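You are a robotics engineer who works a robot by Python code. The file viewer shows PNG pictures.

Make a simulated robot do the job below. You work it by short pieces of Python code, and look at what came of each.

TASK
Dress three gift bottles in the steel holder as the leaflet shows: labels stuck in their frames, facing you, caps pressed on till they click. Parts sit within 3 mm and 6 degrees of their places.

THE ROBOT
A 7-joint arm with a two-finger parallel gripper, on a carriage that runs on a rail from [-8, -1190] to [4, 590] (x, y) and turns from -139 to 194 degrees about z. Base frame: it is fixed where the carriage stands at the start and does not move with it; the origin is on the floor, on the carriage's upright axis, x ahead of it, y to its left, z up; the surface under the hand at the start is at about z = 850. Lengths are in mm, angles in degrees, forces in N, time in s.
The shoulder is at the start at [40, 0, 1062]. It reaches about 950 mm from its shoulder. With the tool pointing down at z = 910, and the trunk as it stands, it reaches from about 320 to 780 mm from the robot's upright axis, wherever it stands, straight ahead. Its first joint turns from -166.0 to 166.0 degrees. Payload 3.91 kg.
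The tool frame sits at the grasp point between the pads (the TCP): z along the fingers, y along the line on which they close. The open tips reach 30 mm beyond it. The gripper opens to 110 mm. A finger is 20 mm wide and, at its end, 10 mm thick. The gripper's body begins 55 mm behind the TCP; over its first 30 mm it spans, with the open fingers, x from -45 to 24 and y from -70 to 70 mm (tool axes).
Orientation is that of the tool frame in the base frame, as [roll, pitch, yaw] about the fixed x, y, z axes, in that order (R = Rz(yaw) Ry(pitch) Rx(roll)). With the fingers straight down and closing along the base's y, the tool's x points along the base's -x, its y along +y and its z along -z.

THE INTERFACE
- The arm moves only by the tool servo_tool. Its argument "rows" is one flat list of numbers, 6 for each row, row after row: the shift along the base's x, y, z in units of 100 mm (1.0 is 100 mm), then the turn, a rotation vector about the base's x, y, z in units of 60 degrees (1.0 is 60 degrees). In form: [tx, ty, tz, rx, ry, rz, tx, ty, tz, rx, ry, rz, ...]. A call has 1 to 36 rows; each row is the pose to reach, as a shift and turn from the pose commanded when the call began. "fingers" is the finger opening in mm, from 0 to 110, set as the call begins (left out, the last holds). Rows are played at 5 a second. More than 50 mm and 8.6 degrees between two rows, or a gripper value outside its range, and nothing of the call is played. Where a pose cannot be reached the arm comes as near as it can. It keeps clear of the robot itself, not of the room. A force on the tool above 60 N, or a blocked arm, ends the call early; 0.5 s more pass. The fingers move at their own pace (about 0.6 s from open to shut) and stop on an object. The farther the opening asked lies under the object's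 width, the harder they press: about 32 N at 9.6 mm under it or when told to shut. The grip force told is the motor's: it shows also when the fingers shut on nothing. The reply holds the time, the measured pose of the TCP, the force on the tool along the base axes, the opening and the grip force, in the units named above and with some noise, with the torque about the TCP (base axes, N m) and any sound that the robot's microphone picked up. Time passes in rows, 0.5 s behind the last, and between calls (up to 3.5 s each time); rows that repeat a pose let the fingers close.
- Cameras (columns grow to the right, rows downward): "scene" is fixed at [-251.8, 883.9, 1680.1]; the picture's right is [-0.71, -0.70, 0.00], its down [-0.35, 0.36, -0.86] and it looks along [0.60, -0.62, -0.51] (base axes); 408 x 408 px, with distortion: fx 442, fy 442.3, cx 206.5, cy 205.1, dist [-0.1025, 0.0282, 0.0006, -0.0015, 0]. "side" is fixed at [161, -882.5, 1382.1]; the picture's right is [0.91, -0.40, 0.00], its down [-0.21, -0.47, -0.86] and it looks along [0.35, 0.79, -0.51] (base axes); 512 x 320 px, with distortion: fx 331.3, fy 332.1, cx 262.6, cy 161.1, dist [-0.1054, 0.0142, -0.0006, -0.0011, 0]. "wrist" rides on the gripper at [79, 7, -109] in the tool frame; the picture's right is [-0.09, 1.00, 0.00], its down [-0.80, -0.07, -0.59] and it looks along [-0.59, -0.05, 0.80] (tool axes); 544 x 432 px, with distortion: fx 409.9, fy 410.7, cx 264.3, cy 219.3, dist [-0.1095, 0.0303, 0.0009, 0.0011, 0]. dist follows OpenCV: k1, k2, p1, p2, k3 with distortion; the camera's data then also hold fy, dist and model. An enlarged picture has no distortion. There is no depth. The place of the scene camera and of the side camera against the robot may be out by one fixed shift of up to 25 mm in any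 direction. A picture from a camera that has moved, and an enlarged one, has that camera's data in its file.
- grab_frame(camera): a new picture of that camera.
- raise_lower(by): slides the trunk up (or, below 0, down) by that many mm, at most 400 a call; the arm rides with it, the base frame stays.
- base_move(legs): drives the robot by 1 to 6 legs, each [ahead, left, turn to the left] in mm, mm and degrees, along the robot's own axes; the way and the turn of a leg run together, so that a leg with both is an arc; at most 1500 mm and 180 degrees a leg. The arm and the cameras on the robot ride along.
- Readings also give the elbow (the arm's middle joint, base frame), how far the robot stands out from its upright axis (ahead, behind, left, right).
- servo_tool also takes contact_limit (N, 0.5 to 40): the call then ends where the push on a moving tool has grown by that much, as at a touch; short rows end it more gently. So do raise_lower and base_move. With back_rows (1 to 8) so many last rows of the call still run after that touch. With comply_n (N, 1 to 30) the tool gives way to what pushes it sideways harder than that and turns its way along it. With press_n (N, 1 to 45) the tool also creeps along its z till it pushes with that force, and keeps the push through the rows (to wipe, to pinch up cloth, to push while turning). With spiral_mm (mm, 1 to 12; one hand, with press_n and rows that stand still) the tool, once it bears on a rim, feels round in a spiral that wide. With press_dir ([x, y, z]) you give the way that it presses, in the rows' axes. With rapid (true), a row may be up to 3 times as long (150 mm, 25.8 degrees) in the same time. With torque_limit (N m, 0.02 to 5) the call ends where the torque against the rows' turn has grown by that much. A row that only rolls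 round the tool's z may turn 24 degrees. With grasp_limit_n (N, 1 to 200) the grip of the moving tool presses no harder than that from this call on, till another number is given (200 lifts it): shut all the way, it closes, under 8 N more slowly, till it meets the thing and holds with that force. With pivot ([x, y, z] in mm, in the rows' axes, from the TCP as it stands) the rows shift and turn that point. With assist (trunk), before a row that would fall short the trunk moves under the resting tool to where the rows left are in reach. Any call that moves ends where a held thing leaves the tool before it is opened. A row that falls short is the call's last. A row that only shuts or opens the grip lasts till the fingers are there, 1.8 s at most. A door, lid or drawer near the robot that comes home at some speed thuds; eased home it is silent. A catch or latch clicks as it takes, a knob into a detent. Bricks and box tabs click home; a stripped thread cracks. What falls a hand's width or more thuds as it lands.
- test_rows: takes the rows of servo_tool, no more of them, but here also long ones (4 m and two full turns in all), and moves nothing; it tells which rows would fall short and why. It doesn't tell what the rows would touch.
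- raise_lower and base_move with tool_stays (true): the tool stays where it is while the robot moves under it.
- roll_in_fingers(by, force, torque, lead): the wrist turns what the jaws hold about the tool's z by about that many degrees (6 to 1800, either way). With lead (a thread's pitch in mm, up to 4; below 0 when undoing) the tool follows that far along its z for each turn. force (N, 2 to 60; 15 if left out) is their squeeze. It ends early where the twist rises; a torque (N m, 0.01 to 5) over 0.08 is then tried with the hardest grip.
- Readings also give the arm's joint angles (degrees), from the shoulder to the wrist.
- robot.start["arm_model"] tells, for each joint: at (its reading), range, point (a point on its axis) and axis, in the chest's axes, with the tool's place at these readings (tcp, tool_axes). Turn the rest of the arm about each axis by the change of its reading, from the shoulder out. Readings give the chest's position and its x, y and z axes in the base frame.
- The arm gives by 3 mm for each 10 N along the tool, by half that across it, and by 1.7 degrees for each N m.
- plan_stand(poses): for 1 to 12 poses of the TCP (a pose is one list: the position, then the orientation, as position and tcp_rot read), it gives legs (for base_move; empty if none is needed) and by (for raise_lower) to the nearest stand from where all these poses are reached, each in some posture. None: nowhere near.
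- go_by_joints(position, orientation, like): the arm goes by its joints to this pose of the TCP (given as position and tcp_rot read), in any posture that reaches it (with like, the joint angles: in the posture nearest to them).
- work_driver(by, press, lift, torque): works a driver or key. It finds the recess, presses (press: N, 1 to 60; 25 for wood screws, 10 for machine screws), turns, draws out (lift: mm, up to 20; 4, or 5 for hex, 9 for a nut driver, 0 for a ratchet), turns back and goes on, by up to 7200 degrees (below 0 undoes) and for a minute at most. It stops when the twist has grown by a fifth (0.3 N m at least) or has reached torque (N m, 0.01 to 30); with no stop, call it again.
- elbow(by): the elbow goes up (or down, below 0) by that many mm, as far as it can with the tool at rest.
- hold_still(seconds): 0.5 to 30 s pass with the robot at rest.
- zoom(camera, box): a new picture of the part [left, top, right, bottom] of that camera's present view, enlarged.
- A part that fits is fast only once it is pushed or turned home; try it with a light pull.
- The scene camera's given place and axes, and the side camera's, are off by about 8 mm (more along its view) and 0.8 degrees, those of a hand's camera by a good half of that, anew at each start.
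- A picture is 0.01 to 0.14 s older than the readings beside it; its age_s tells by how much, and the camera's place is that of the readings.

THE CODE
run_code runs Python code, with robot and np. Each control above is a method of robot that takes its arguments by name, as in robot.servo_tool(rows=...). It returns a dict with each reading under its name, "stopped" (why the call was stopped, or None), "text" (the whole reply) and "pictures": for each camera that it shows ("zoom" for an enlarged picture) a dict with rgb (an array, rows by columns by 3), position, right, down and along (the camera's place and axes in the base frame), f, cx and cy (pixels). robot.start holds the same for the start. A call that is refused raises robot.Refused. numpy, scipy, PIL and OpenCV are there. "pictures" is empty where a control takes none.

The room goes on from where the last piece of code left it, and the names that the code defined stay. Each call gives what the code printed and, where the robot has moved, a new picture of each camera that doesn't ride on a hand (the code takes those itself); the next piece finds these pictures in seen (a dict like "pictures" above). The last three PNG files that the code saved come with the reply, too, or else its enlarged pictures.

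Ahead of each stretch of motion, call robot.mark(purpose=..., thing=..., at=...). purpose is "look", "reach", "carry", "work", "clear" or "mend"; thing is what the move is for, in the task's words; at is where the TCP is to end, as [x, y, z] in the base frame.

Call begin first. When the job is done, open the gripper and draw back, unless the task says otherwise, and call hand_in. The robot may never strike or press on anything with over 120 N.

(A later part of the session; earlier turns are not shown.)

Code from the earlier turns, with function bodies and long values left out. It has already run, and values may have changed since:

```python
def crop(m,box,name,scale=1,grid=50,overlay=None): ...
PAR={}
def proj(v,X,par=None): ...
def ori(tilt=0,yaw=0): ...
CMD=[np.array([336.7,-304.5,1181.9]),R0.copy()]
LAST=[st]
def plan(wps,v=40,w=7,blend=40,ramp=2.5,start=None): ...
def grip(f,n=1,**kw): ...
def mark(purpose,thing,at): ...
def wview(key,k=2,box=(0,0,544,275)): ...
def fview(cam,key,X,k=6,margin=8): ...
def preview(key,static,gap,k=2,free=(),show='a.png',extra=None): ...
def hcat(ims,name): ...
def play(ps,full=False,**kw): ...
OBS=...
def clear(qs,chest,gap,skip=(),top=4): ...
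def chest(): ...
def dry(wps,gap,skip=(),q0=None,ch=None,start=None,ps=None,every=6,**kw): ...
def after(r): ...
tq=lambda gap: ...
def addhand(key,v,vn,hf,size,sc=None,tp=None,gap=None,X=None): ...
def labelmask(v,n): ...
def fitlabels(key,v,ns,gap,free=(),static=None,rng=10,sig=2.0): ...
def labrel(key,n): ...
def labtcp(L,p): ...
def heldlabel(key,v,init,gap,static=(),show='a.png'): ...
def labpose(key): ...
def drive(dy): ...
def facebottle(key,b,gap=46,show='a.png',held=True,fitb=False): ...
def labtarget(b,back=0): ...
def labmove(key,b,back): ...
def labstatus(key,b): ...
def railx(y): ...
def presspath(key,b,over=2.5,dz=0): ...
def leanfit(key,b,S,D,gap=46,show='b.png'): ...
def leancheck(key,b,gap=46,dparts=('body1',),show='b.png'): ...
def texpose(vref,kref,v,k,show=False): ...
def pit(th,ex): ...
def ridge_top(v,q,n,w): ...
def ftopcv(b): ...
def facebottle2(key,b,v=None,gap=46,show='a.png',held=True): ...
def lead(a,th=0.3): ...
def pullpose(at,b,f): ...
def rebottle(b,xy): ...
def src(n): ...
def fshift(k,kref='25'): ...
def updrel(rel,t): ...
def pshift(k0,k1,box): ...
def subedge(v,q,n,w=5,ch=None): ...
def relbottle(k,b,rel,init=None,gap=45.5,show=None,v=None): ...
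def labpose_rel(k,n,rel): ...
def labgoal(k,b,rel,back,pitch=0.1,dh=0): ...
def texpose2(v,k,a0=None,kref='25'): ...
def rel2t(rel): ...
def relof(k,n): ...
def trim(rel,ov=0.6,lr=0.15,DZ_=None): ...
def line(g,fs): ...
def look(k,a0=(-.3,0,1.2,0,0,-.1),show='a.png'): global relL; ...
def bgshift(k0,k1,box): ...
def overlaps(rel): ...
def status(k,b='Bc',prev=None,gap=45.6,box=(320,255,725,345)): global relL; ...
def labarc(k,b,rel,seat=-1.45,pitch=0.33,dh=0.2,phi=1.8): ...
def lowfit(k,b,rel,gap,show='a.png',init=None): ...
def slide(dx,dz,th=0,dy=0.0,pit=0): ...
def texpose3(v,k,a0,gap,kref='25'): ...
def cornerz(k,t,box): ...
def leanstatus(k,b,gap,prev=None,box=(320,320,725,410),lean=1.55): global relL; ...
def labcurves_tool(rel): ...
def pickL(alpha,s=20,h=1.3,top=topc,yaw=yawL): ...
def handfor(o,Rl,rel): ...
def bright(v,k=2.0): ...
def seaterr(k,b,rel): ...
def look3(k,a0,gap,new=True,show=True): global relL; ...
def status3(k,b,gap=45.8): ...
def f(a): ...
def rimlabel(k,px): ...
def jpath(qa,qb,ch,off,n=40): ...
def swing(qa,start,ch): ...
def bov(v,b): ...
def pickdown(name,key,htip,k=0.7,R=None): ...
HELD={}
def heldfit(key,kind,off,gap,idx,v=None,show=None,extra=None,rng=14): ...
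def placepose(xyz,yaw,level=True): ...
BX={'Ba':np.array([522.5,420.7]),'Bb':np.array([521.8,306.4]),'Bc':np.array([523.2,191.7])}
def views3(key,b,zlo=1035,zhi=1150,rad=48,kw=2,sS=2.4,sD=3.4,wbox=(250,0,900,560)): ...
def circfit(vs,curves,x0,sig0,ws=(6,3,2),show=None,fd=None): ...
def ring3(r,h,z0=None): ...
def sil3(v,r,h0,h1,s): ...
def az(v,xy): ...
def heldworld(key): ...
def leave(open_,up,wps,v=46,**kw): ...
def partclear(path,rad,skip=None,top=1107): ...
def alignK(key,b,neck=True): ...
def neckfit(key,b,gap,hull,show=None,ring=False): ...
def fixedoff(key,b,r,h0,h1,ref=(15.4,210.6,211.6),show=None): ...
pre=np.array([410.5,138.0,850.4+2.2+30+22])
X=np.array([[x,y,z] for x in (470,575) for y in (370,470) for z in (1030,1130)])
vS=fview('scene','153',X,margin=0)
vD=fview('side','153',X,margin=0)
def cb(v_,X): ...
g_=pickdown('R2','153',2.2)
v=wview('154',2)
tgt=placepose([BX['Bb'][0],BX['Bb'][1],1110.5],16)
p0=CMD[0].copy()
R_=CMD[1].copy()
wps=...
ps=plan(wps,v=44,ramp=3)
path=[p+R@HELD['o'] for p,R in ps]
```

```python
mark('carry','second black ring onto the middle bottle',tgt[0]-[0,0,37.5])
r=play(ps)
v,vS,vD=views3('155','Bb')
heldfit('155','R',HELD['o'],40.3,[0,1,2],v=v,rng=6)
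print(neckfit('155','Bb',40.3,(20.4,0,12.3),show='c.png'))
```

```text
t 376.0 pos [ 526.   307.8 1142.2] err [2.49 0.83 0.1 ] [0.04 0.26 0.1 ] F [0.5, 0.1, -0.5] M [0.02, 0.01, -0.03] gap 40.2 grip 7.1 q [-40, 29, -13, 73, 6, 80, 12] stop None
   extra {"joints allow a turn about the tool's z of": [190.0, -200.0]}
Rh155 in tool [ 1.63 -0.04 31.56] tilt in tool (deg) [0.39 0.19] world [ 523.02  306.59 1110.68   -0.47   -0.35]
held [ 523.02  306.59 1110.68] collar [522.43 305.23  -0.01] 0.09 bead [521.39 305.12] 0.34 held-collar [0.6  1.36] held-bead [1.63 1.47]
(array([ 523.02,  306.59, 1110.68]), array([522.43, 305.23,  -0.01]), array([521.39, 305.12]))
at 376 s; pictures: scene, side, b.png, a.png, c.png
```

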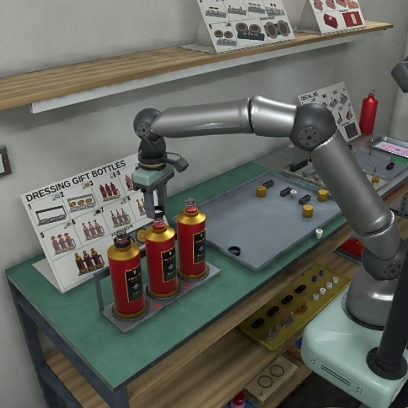

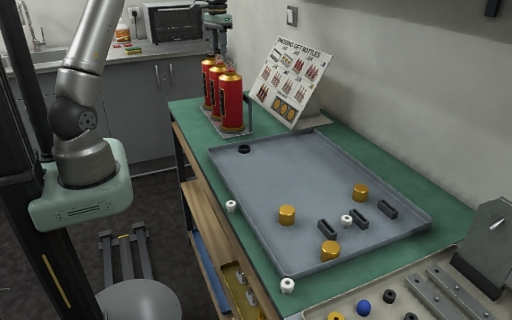

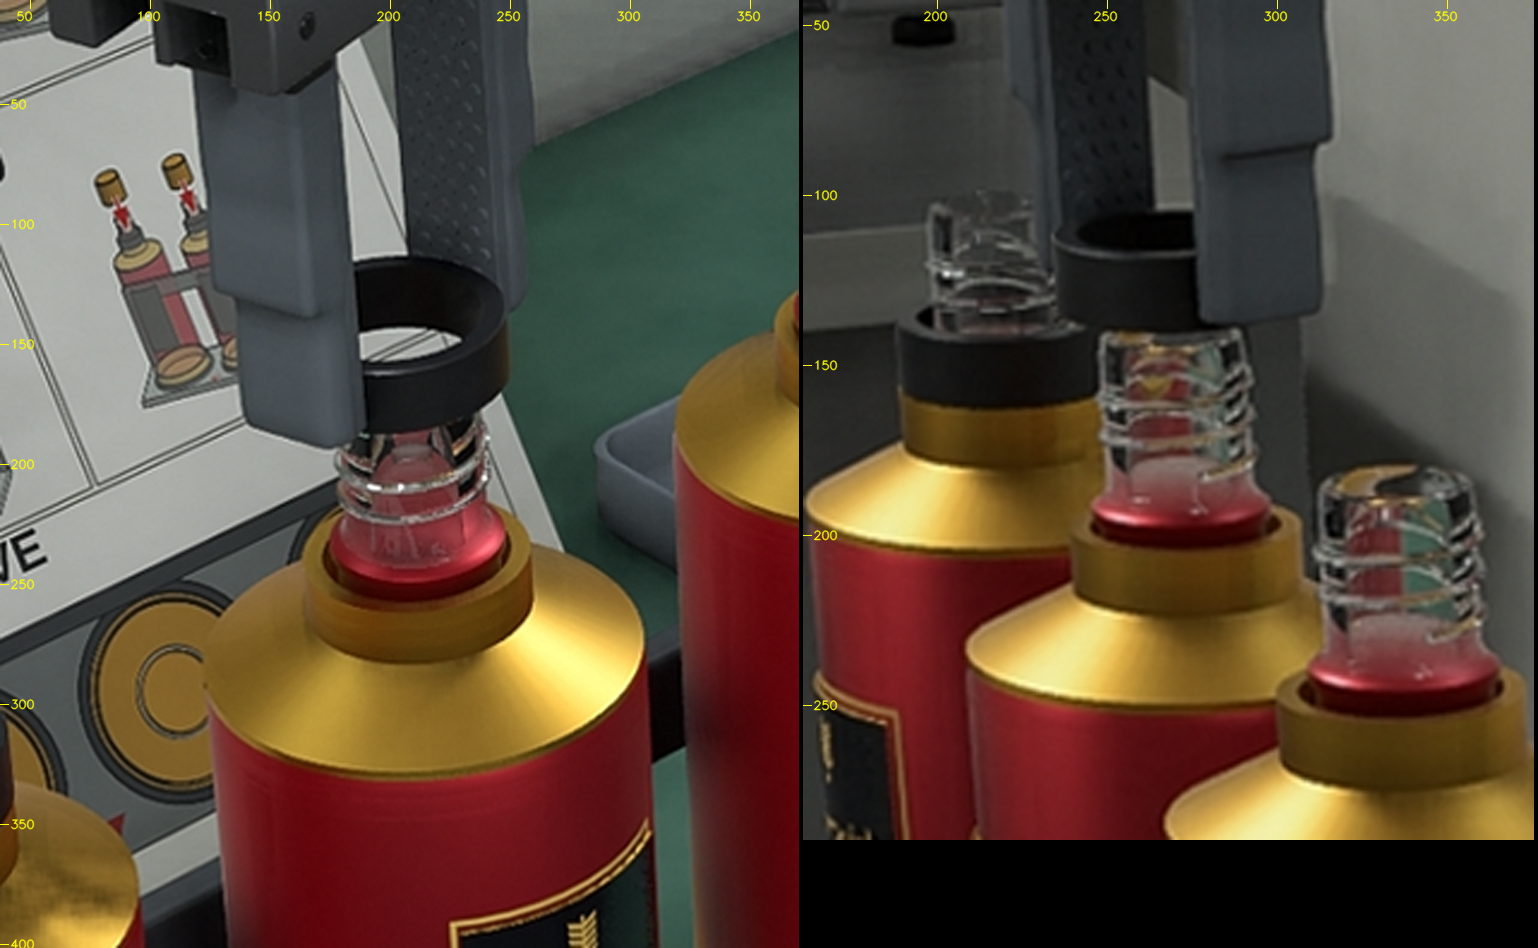

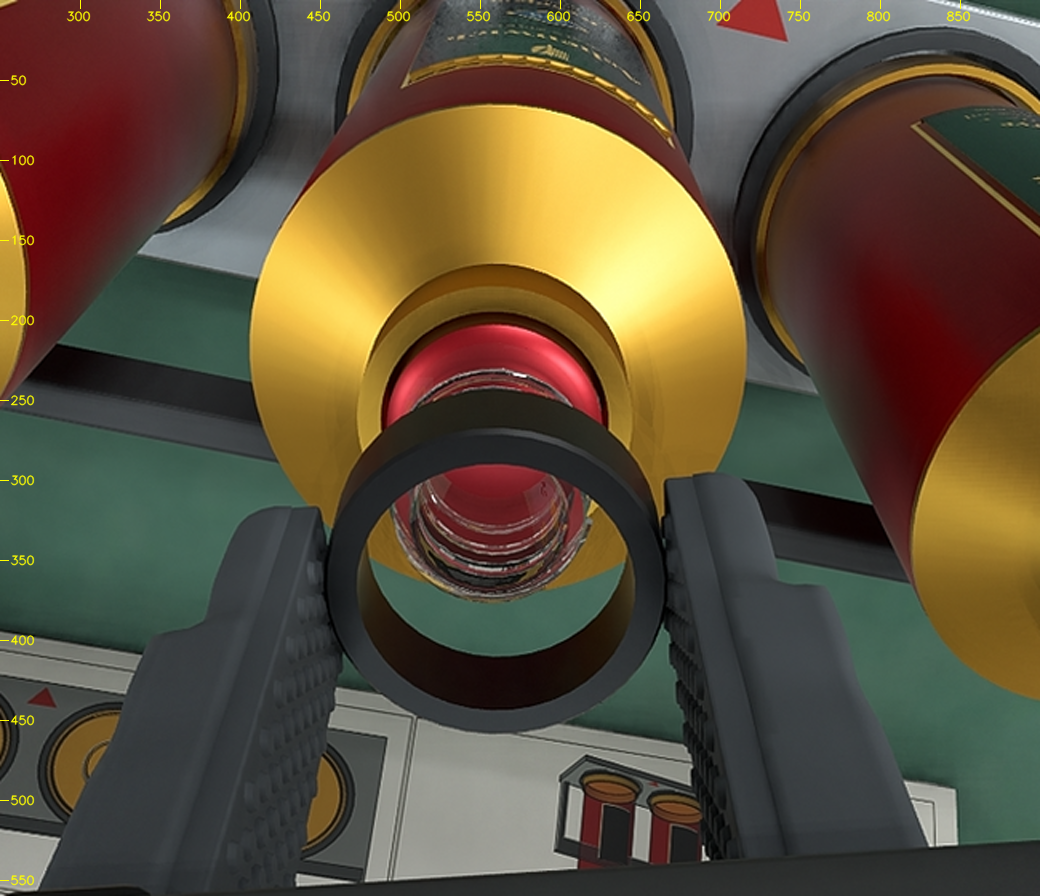

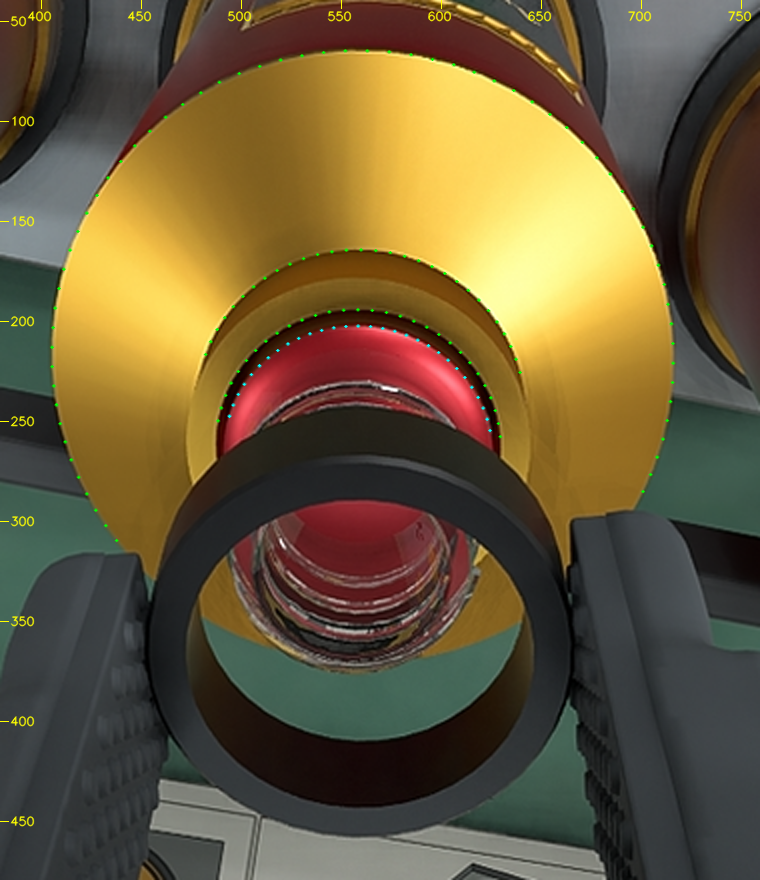

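```python
p0=CMD[0].copy(); R_=CMD[1].copy()
ps=plan([(p0+[-0.5,-1.1,-3],R_,2),(p0+[-0.5,-1.1,-28],R_)],v=9,ramp=2)
r=play(ps,contact_limit=3.0)
v,vS,vD=views3('156','Bb')
print(neckfit('156','Bb',40.3,(20.4,0,12.3)))
```

```text
t 377.7 pos [ 524.1  305.  1114.2] err [ 1.09 -0.87  0.1 ] [0.07 0.17 0.1 ] F [0.2, -0.2, 0.1] M [0.04, 0.0, 0.01] gap 40.2 grip 7.0 q [-40, 29, -13, 77, 6, 75, 12] stop None
   extra {"joints allow a turn about the tool's z of": [190.0, -200.0]}
held [ 522.17  304.6  1082.41] collar [521.87 305.93  -0.46] 0.07 bead [521.87 305.93] 0.0 held-collar [ 0.3  -1.34] held-bead [ 0.3  -1.34]
(array([ 522.17,  304.6 , 1082.41]), array([521.87, 305.93,  -0.46]), array([521.87, 305.93]))
at 378 s; pictures: scene, side, b.png, a.png
```

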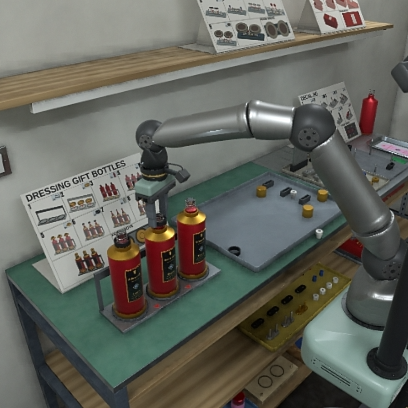

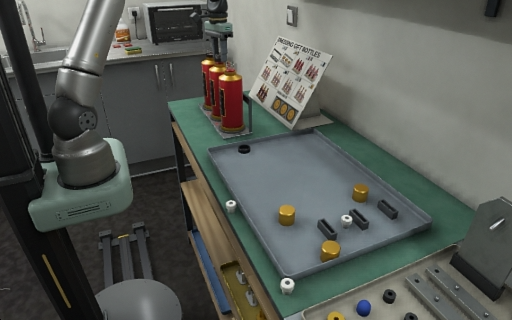

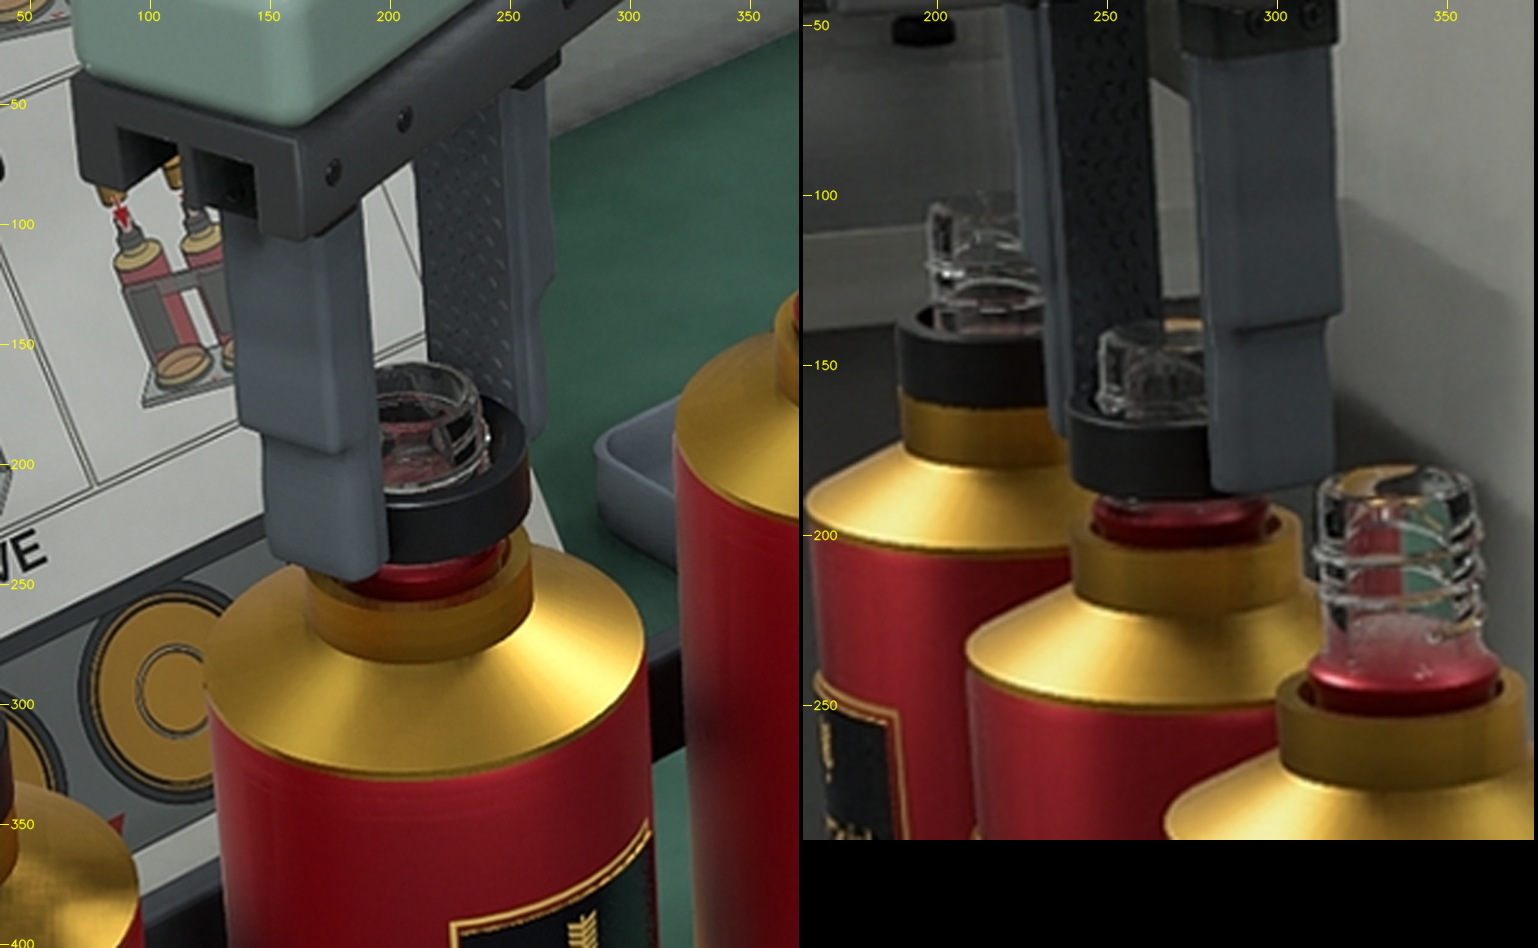

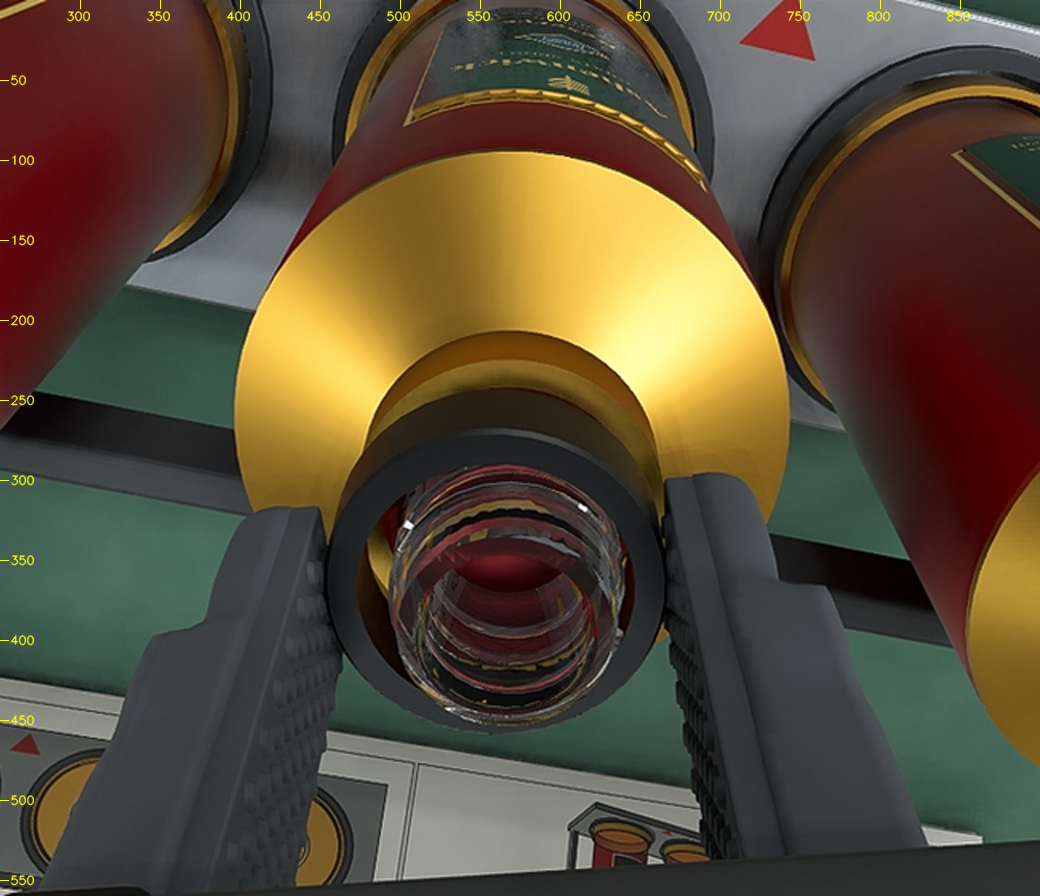

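```python
p0=CMD[0].copy(); R_=CMD[1].copy(); d=np.array([-0.55,0.85])
ps=[(p0+np.r_[d*0.9,-2.0],R_),(p0+np.r_[d,-5.0],R_),(p0+np.r_[d,-8.0],R_),(p0+np.r_[d,-9.9],R_)]
r=play(ps,contact_limit=3.0)
v,vS,vD=views3('157','Bb')
print(neckfit('157','Bb',40.3,(20.4,0,12.3)))
```

```text
t 379.4 pos [ 522.9  306.8 1106.2] err [0. 0. 0.] [0. 0. 0.] F [-0.5, -0.5, 0.0] M [0.01, 0.02, 0.01] gap 40.2 grip 7.1 q [-40, 29, -13, 78, 6, 74, 12] stop stopped in row 4: the force on the tool changed by as much as was asked; the commanded pose now lies on the row's line, as far along as the tool got
   extra {"joints allow a turn about the tool's z of": [190.0, -200.0], 'stopped in row 4': "the force on the tool changed by as much as was asked; the commanded pose now lies on the row's line, as far along as the tool got"}
held [ 521.5   305.82 1074.5 ] collar [522.   306.13   0.57] 0.11 bead [522.   306.13] 0.0 held-collar [-0.5 -0.3] held-bead [-0.5 -0.3]
(array([ 521.5 ,  305.82, 1074.5 ]), array([522.  , 306.13,   0.57]), array([522.  , 306.13]))
at 379 s; pictures: scene, side, b.png, a.png
```

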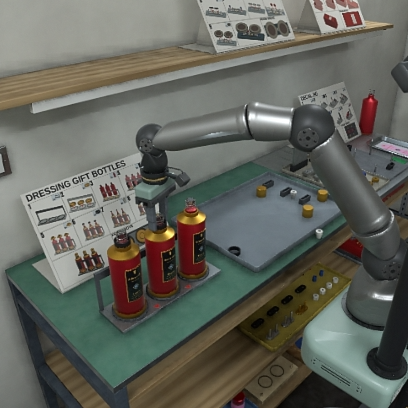

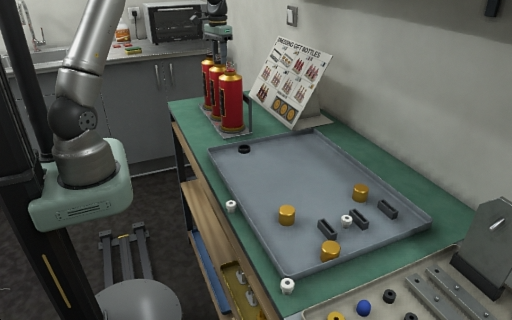

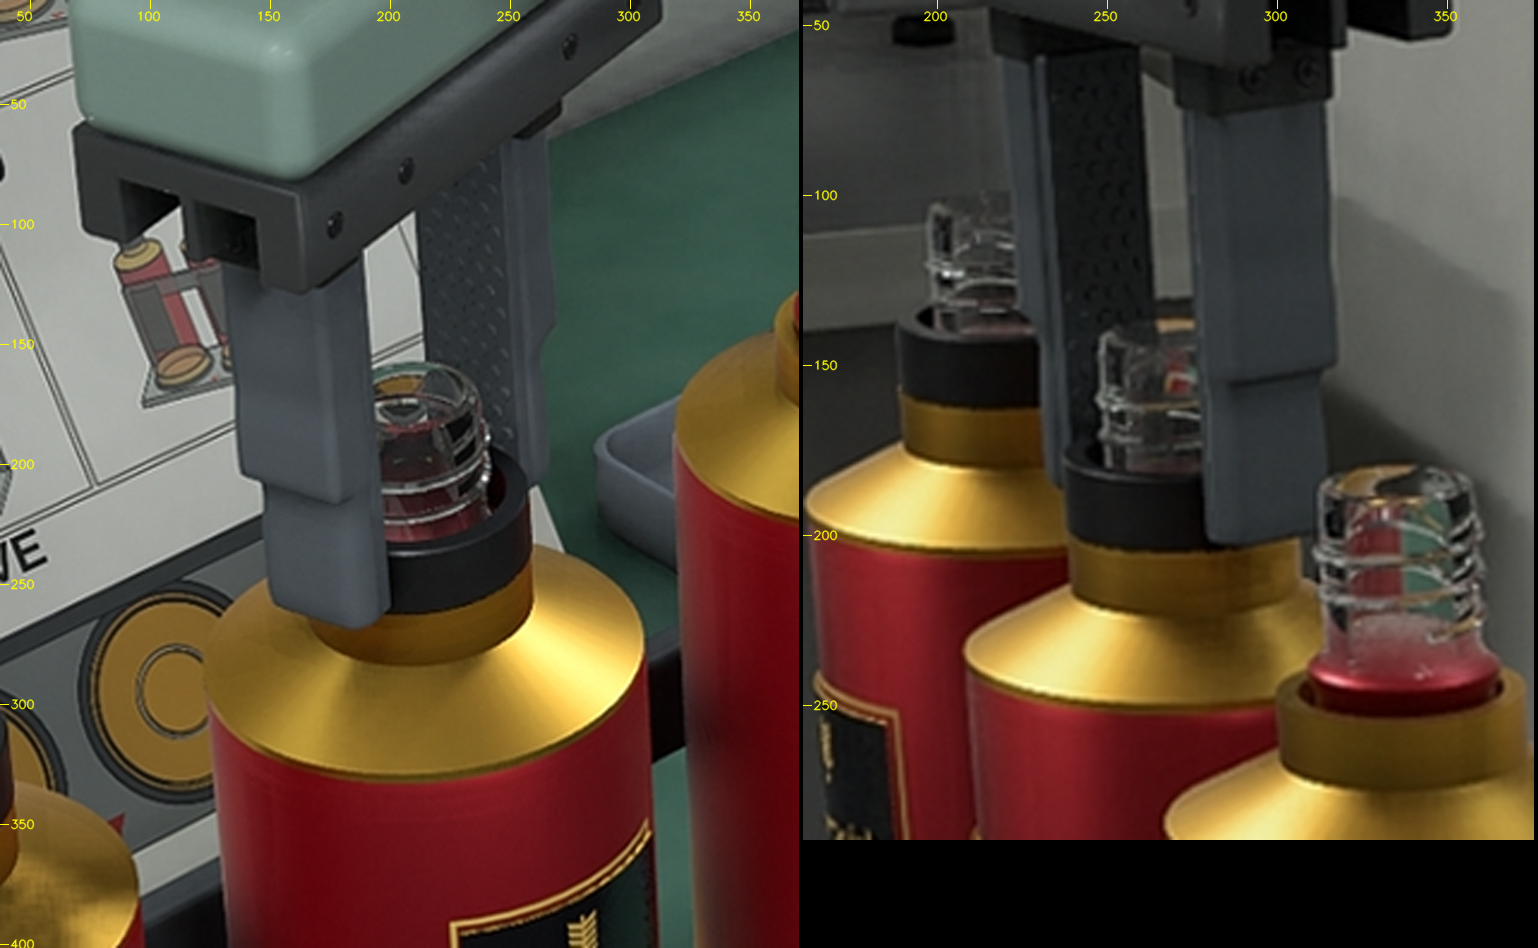

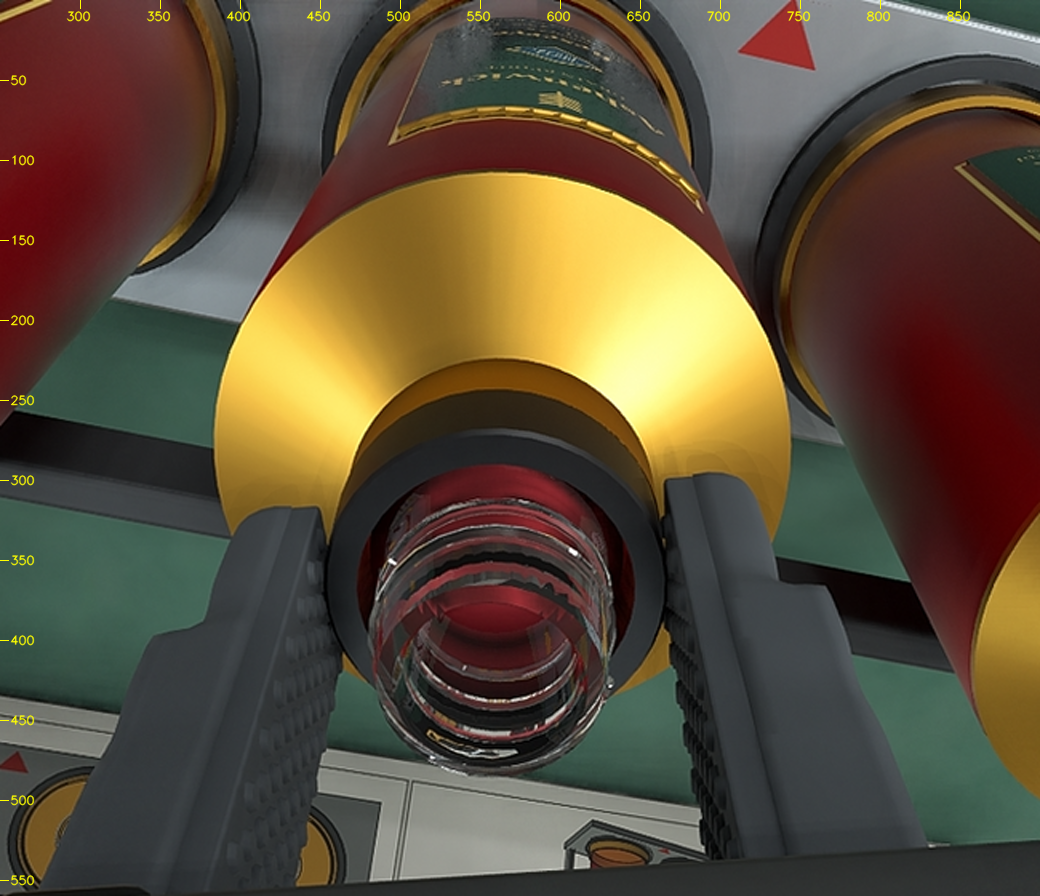

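```python
pre=np.array([503.8,25.3,854.3+2.2+30+24]); Rp=ori(0,87)
wps=[(np.array([505,160,1178.]),ori(0,42),50),(np.array([500,40,1100.]),ori(0,70),70),(pre+[0,0,55],Rp,25),(pre,Rp)]
ps=leave(52,64,wps,w=8)
qs=dry(None,52,ps=ps,skip=('Bb',),every=3)
for p,R_ in ps: print(np.round(p,1), round(np.degrees(np.arctan2(-R_[0,1],R_[1,1])),1))
print(clear(qs[4:],chest(),52,top=6))
qs2=dry([(pre-[0,0,24],Rp)],52,q0=qs[-1],start=(pre,Rp),skip=('R3','bench'))
print(OBS['Bc'],OBS['trayL'])
```

```text
rows 17 maxerr 0.0 max dq [ 4.  4.  1.  6.  1.  6. 11.] margin 32.3
    [-41  29 -13  78   6  74  12] [ 210  138 1377]
    [-40  27 -13  71   6  83  12] [ 204  130 1383]
    [-30  16 -12  86   3  78 -21] [ 166   67 1417]
    [-21  13 -13  99   3  69 -55] [ 155   37 1425]
    [-14  18 -12 109   5  53 -81] [ 193   32 1411]
    [-11  28 -10 114   7  39 -90] [ 250   36 1380]
    [-11  29  -9 114   7  38 -91] [ 254   36 1377]
  clear [('trayL', (14, 16, 'hand')), ('R3', (16, 16, 'hand')), ('bench', (26, 16, 'hand')), ('Bc', (39, 5, 'hand'))]
[ 522.9  306.8 1106.2] 16.1
[ 522.9  306.8 1113.4] 16.1
[ 522.9  306.8 1134.9] 16.1
[ 522.2  301.1 1168.7] 16.4
[ 517.5  262.9 1172.5] 23.9
[ 512.4  220.4 1174.8] 31.3
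[ 507.6  178.8 1174.3] 38.8
[ 504.5  142.  1164.2] 46.3
[ 502.9  109.4 1145.1] 53.8
[ 501.6   78.3 1123.6] 61.3
[ 501.1   55.2 1098. ] 68.8
[ 501.3   37.9 1060.1] 74.9
[ 502.3   31.  1017.6] 80.4
[503.5  26.6 974.8] 86.3
[503.8  25.3 939.2] 87.0
[503.8  25.3 917.7] 87.0
[503.8  25.3 910.5] 87.0
[('trayL', (14, 12, 'hand')), ('R3', (16, 12, 'hand')), ('bench', (26, 12, 'hand')), ('Bb', (36, 0, 'hand')), ('Bc', (39, 1, 'hand')), ('rail', (68, 11, 'hand'))]
rows 3 maxerr 0.0 max dq [0. 2. 0. 0. 0. 2. 0.] margin 32.5
    [-10  29  -9 114   8  37 -91] [ 257   36 1375]
    [-10  31  -9 114   8  35 -91] [ 269   37 1367]
  clear [('trayL', (11, 2, 'hand')), ('rail', (68, 0, 'hand')), ('postR', (68, 0, 'hand')), ('trayF', (72, 2, 'hand'))]
<function <lambda> at 0x7f434b2fad40> <function <lambda> at 0x7f43463d8540>
at 379 s; pictures: none, as the robot has not moved
```

```python
mark('reach','third black ring',pre)
r=play(ps,fingers=52.0)
v=preview('158',{'R3':[0,1,2]},52)
X=np.array([[x,y,z] for x in (470,575) for y in (250,470) for z in (1030,1130)])
vS=fview('scene','158',X,margin=0); vD=fview('side','158',X,margin=0)
hcat([crop(vS,cb(vS,X),None,2.0,50),crop(vD,cb(vD,X),None,2.4,50)],'b.png')
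```

```text
t 383.5 pos [504.   27.  909.7] err [ 0.2  1.7 -0.8] [ 0.1  -0.01  0.2 ] F [0.1, -0.1, 0.1] M [0.01, -0.01, -0.03] gap 52.6 grip 0.1 q [-10, 29, -9, 114, 7, 38, -90] stop None
   extra {"joints allow a turn about the tool's z of": [310.0, -140.0]}
shift [-3. -4.] vis-read [-0.52  0.38 -0.51] vis-cmd [-0.32  2.08 -1.31]
at 384 s; pictures: scene, side, a.png, b.png
```

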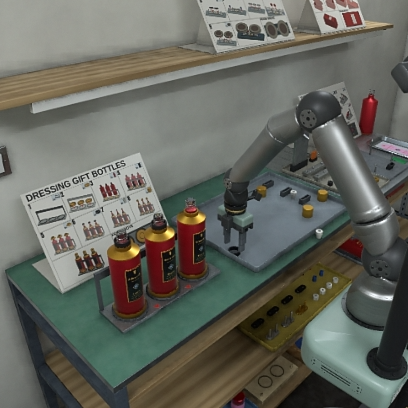

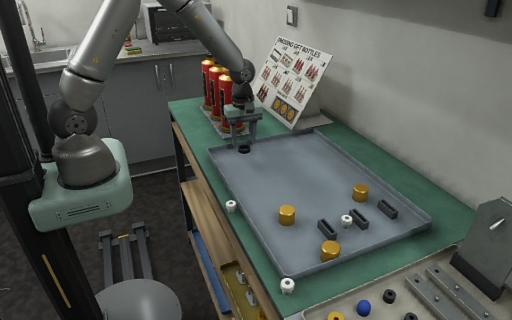

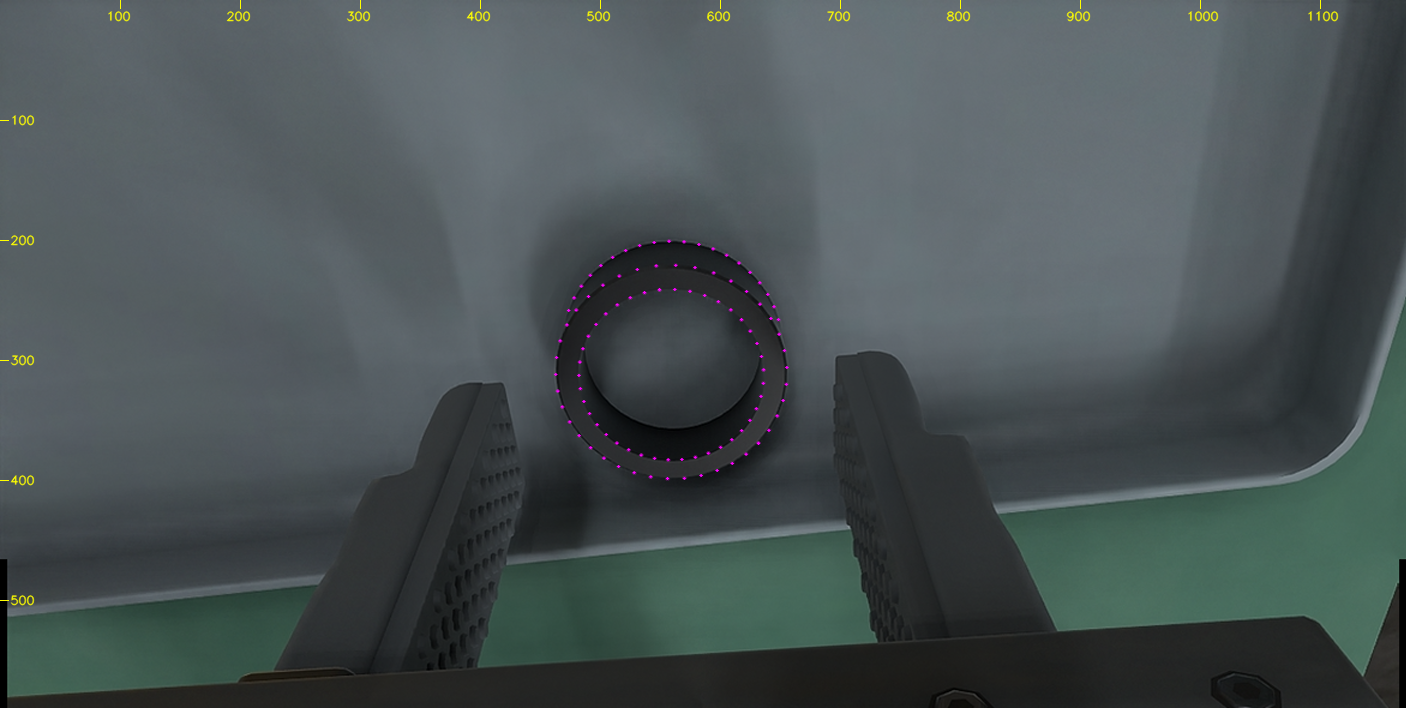

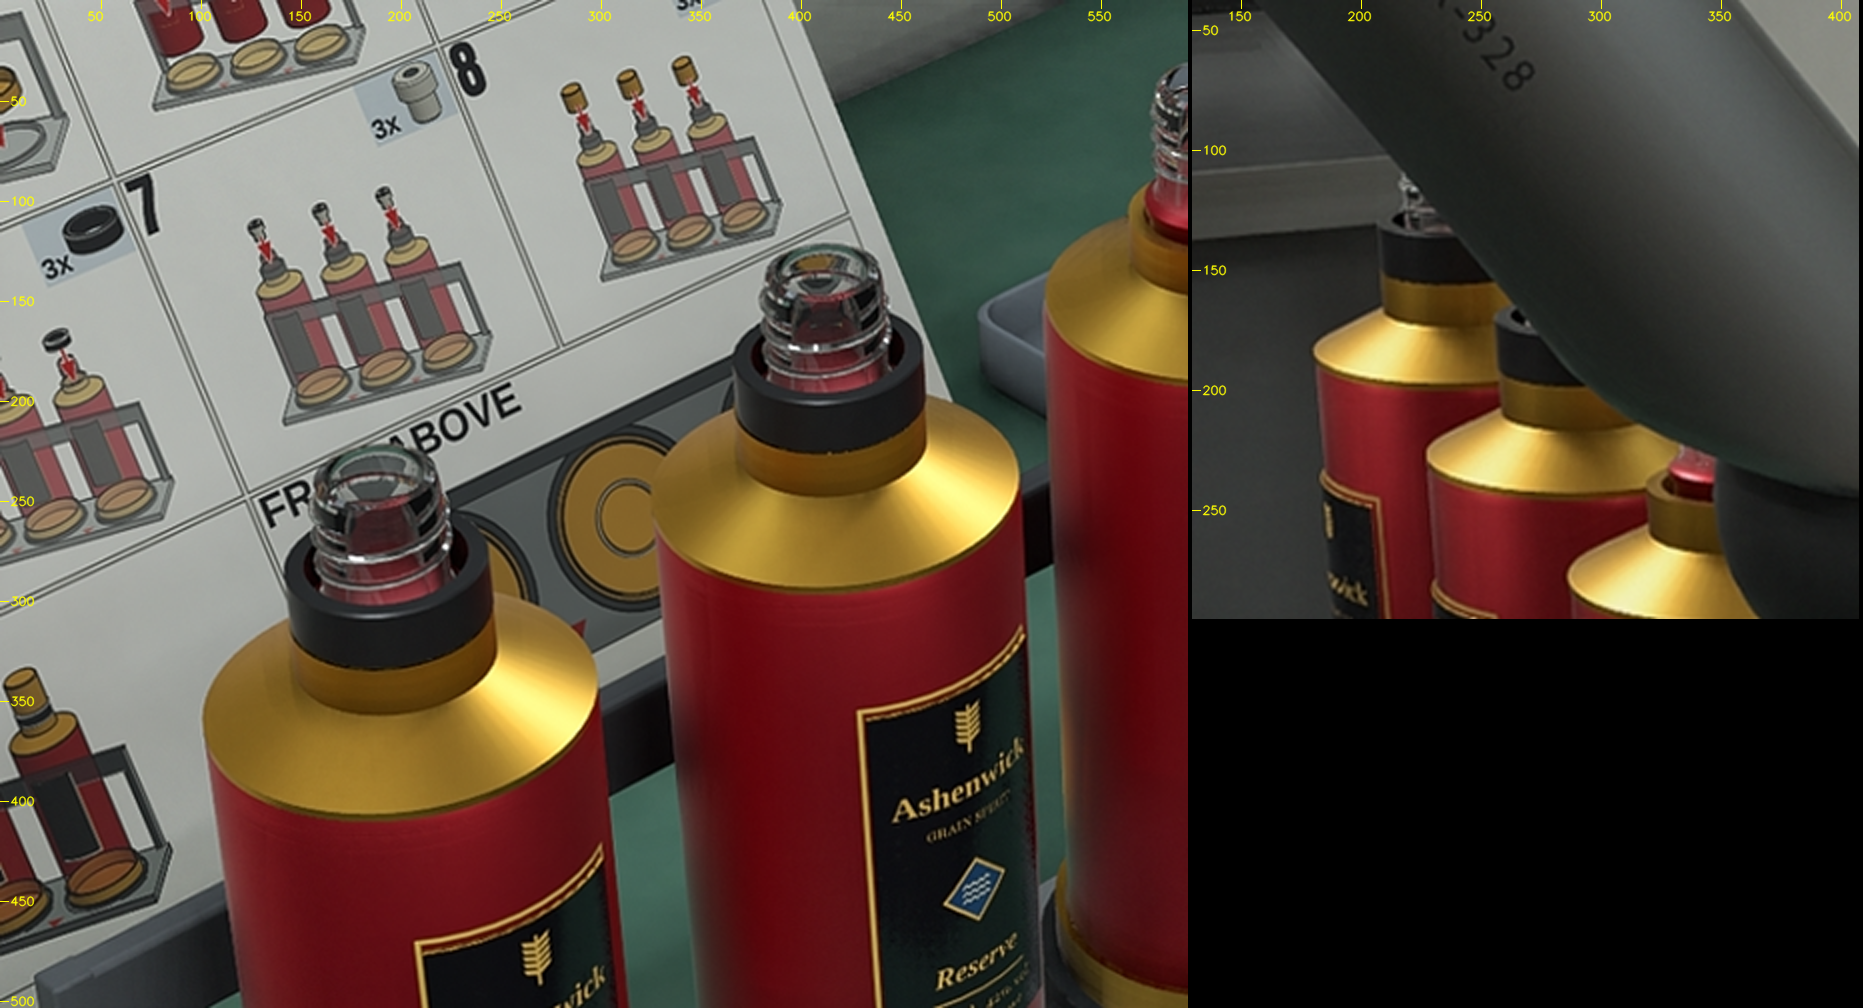

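```python
g_=pickdown('R3','158',2.2,k=0.45); print(g_[0], g_[0]-CMD[0])
mark('reach','third black ring',g_[0])
r=play(line(g_,[0.3,0.68,0.92,1.0]))
r=grip(37,2)
OBS.pop('R3',None)
v=wview('159',2)
heldfit('159','R',[0,0,32.2],40.4,[0,1,2],v=v,show='a.png')
print(heldworld('159'))
```

```text
[503.97  24.35 887.11] [  0.17  -0.95 -23.39]
t 384.6 pos [503.7  26.2 885.8] err [-0.27  1.85 -1.31] [0.1  0.09 0.2 ] F [0.2, 0.2, -0.8] M [0.02, -0.02, 0.01] gap 52.6 grip 0.0 q [-9, 32, -8, 114, 7, 35, -91] stop None
   extra {"joints allow a turn about the tool's z of": [310.0, -140.0]}
t 386.0 pos [503.6  26.2 885.9] err [-0.37  1.85 -1.21] [0.1  0.09 0.2 ] F [0.8, 0.8, 0.3] M [0.01, 0.02, -0.01] gap 39.9 grip 7.0 q [-9, 32, -8, 114, 7, 35, -91] stop None
   extra {'mean force': [-0.01, -0.17, -0.26], "joints allow a turn about the tool's z of": [310.0, -140.0]}
Rh159 in tool [ 0.17 -0.11 31.41] tilt in tool (deg) [0.15 0.33] world [504.08  25.1  854.93   0.21  -0.24]
[504.08  25.1  854.93]
at 386 s; pictures: scene, side, a.png
```

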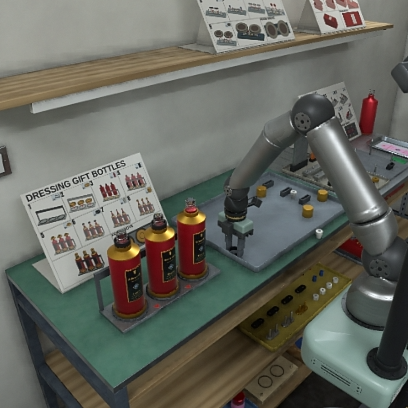

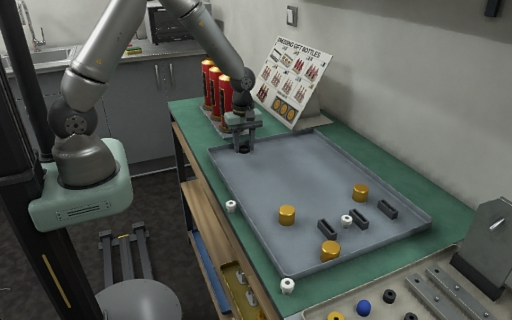

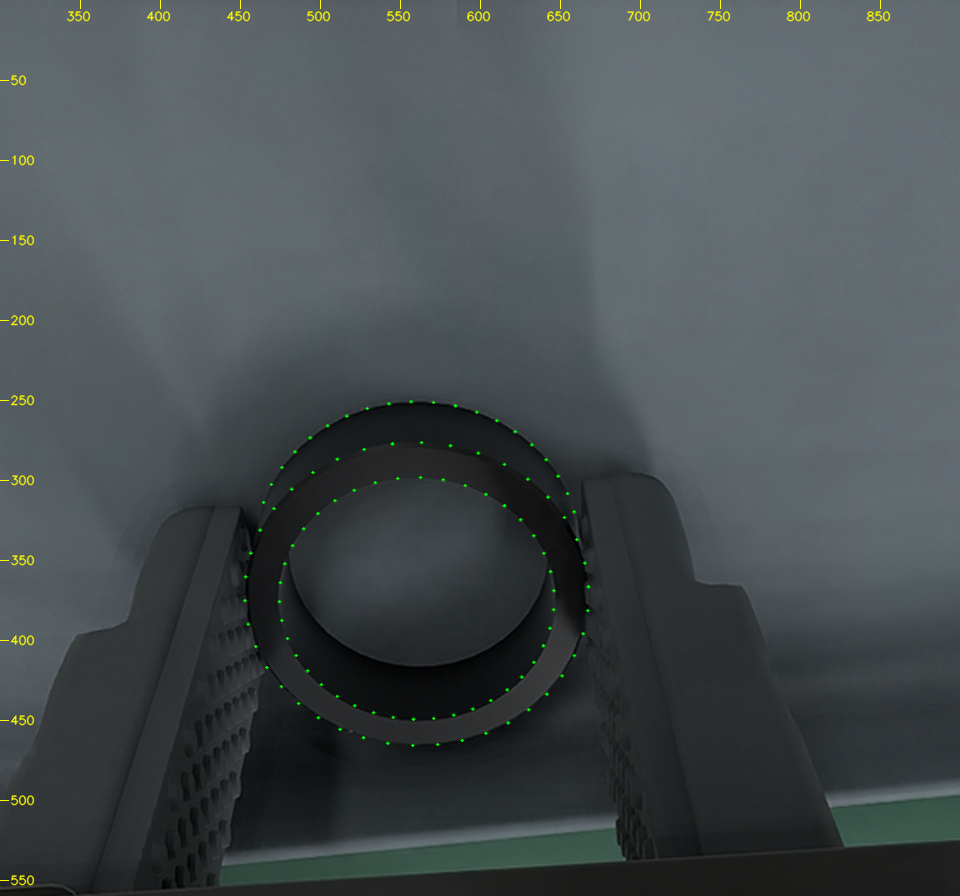

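```python
tgt=placepose([BX['Bc'][0]-0.8,BX['Bc'][1],1110.5],25); p0=CMD[0].copy(); R_=CMD[1].copy()
wps=[(p0+[0,-2.5,50],R_,20),(np.array([502,60,1130.]),ori(0,45),80),(tgt[0]+[-6,-36,30],ori(0,27),30),(tgt[0]+[0,0,16],tgt[1],10),tgt]
ps=plan(wps,v=44,w=8,ramp=3)
qs=dry(None,41,ps=ps,every=3)
path=[p+R@HELD['o'] for p,R in ps]
for p in path: print(np.round(p,1))
print(partclear(np.array(path),20.4), partclear(np.array(path[:-3]),20.4))
```

```text
rows 14 maxerr 0.0 max dq [ 3.  3.  2.  5.  1.  5. 11.] margin 32.6
    [ -9  30  -8 114   7  36 -91] [ 264   34 1370]
    [-13  22 -12 112   6  47 -80] [ 215   35 1400]
    [-20  15 -16 104   5  62 -54] [ 168   37 1420]
    [-27  14 -17  93   4  74 -25] [ 159   51 1421]
    [-33  20 -15  86   6  76  -8] [ 183   82 1407]
    [-33  20 -15  86   6  75  -8] [ 183   83 1407]
  clear [('bench', (10, 0, 'hand')), ('Bc', (10, 13, 'hand')), ('trayL', (12, 0, 'hand')), ('rail', (69, 0, 'hand'))]
[504.1  23.8 862.5]
[504.1  22.8 883. ]
[504.   23.6 914. ]
[503.6  29.4 944.7]
[503.3  36.1 979. ]
[ 502.9   42.9 1013.2]
[ 502.6   50.1 1046.4]
[ 503.1   59.9 1072.6]
[ 505.2   78.8 1099.7]
[ 510.   112.6 1121.8]
[ 515.3  147.  1134.8]
[ 520.4  178.8 1131.4]
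[ 522.4  191.4 1117.3]
[ 522.4  191.4 1110.5]
{'Ba': 172.6, 'Bb': 70.8, 'Bc': 3.5} {'Ba': 222.4, 'Bb': 120.7, 'Bc': 27.4}
at 386 s; pictures: none, as the robot has not moved
```

```python
mark('carry','third black ring onto the near bottle',tgt[0]-[0,0,37])
r=play(ps)
v,vS,vD=views3('160','Bc')
heldfit('160','R',HELD['o'],40.2,[0,1,2],v=v,rng=6)
print(neckfit('160','Bc',40.2,(20.4,0,12.3),show='c.png'))
```

```text
t 389.3 pos [ 522.7  192.  1142. ] err [0.04 0.55 0.09] [0.04 0.07 0.3 ] F [-0.1, -0.3, -0.5] M [0.02, 0.04, 0.04] gap 39.9 grip 6.7 q [-32, 20, -16, 86, 6, 75, -9] stop None
   extra {"joints allow a turn about the tool's z of": [220.0, -170.0]}
Rh160 in tool [ 0.27 -0.01 31.09] tilt in tool (deg) [0.13 0.06] world [ 522.4   191.52 1110.69    0.25    0.19]
held [ 522.4   191.52 1110.69] collar [522.7  191.01  -0.32] 0.32 bead [522.92 191.34] 0.3 held-collar [-0.31  0.51] held-bead [-0.53  0.18]
(array([ 522.4 ,  191.52, 1110.69]), array([522.7 , 191.01,  -0.32]), array([522.92, 191.34]))
at 389 s; pictures: scene, side, b.png, a.png, c.png
```

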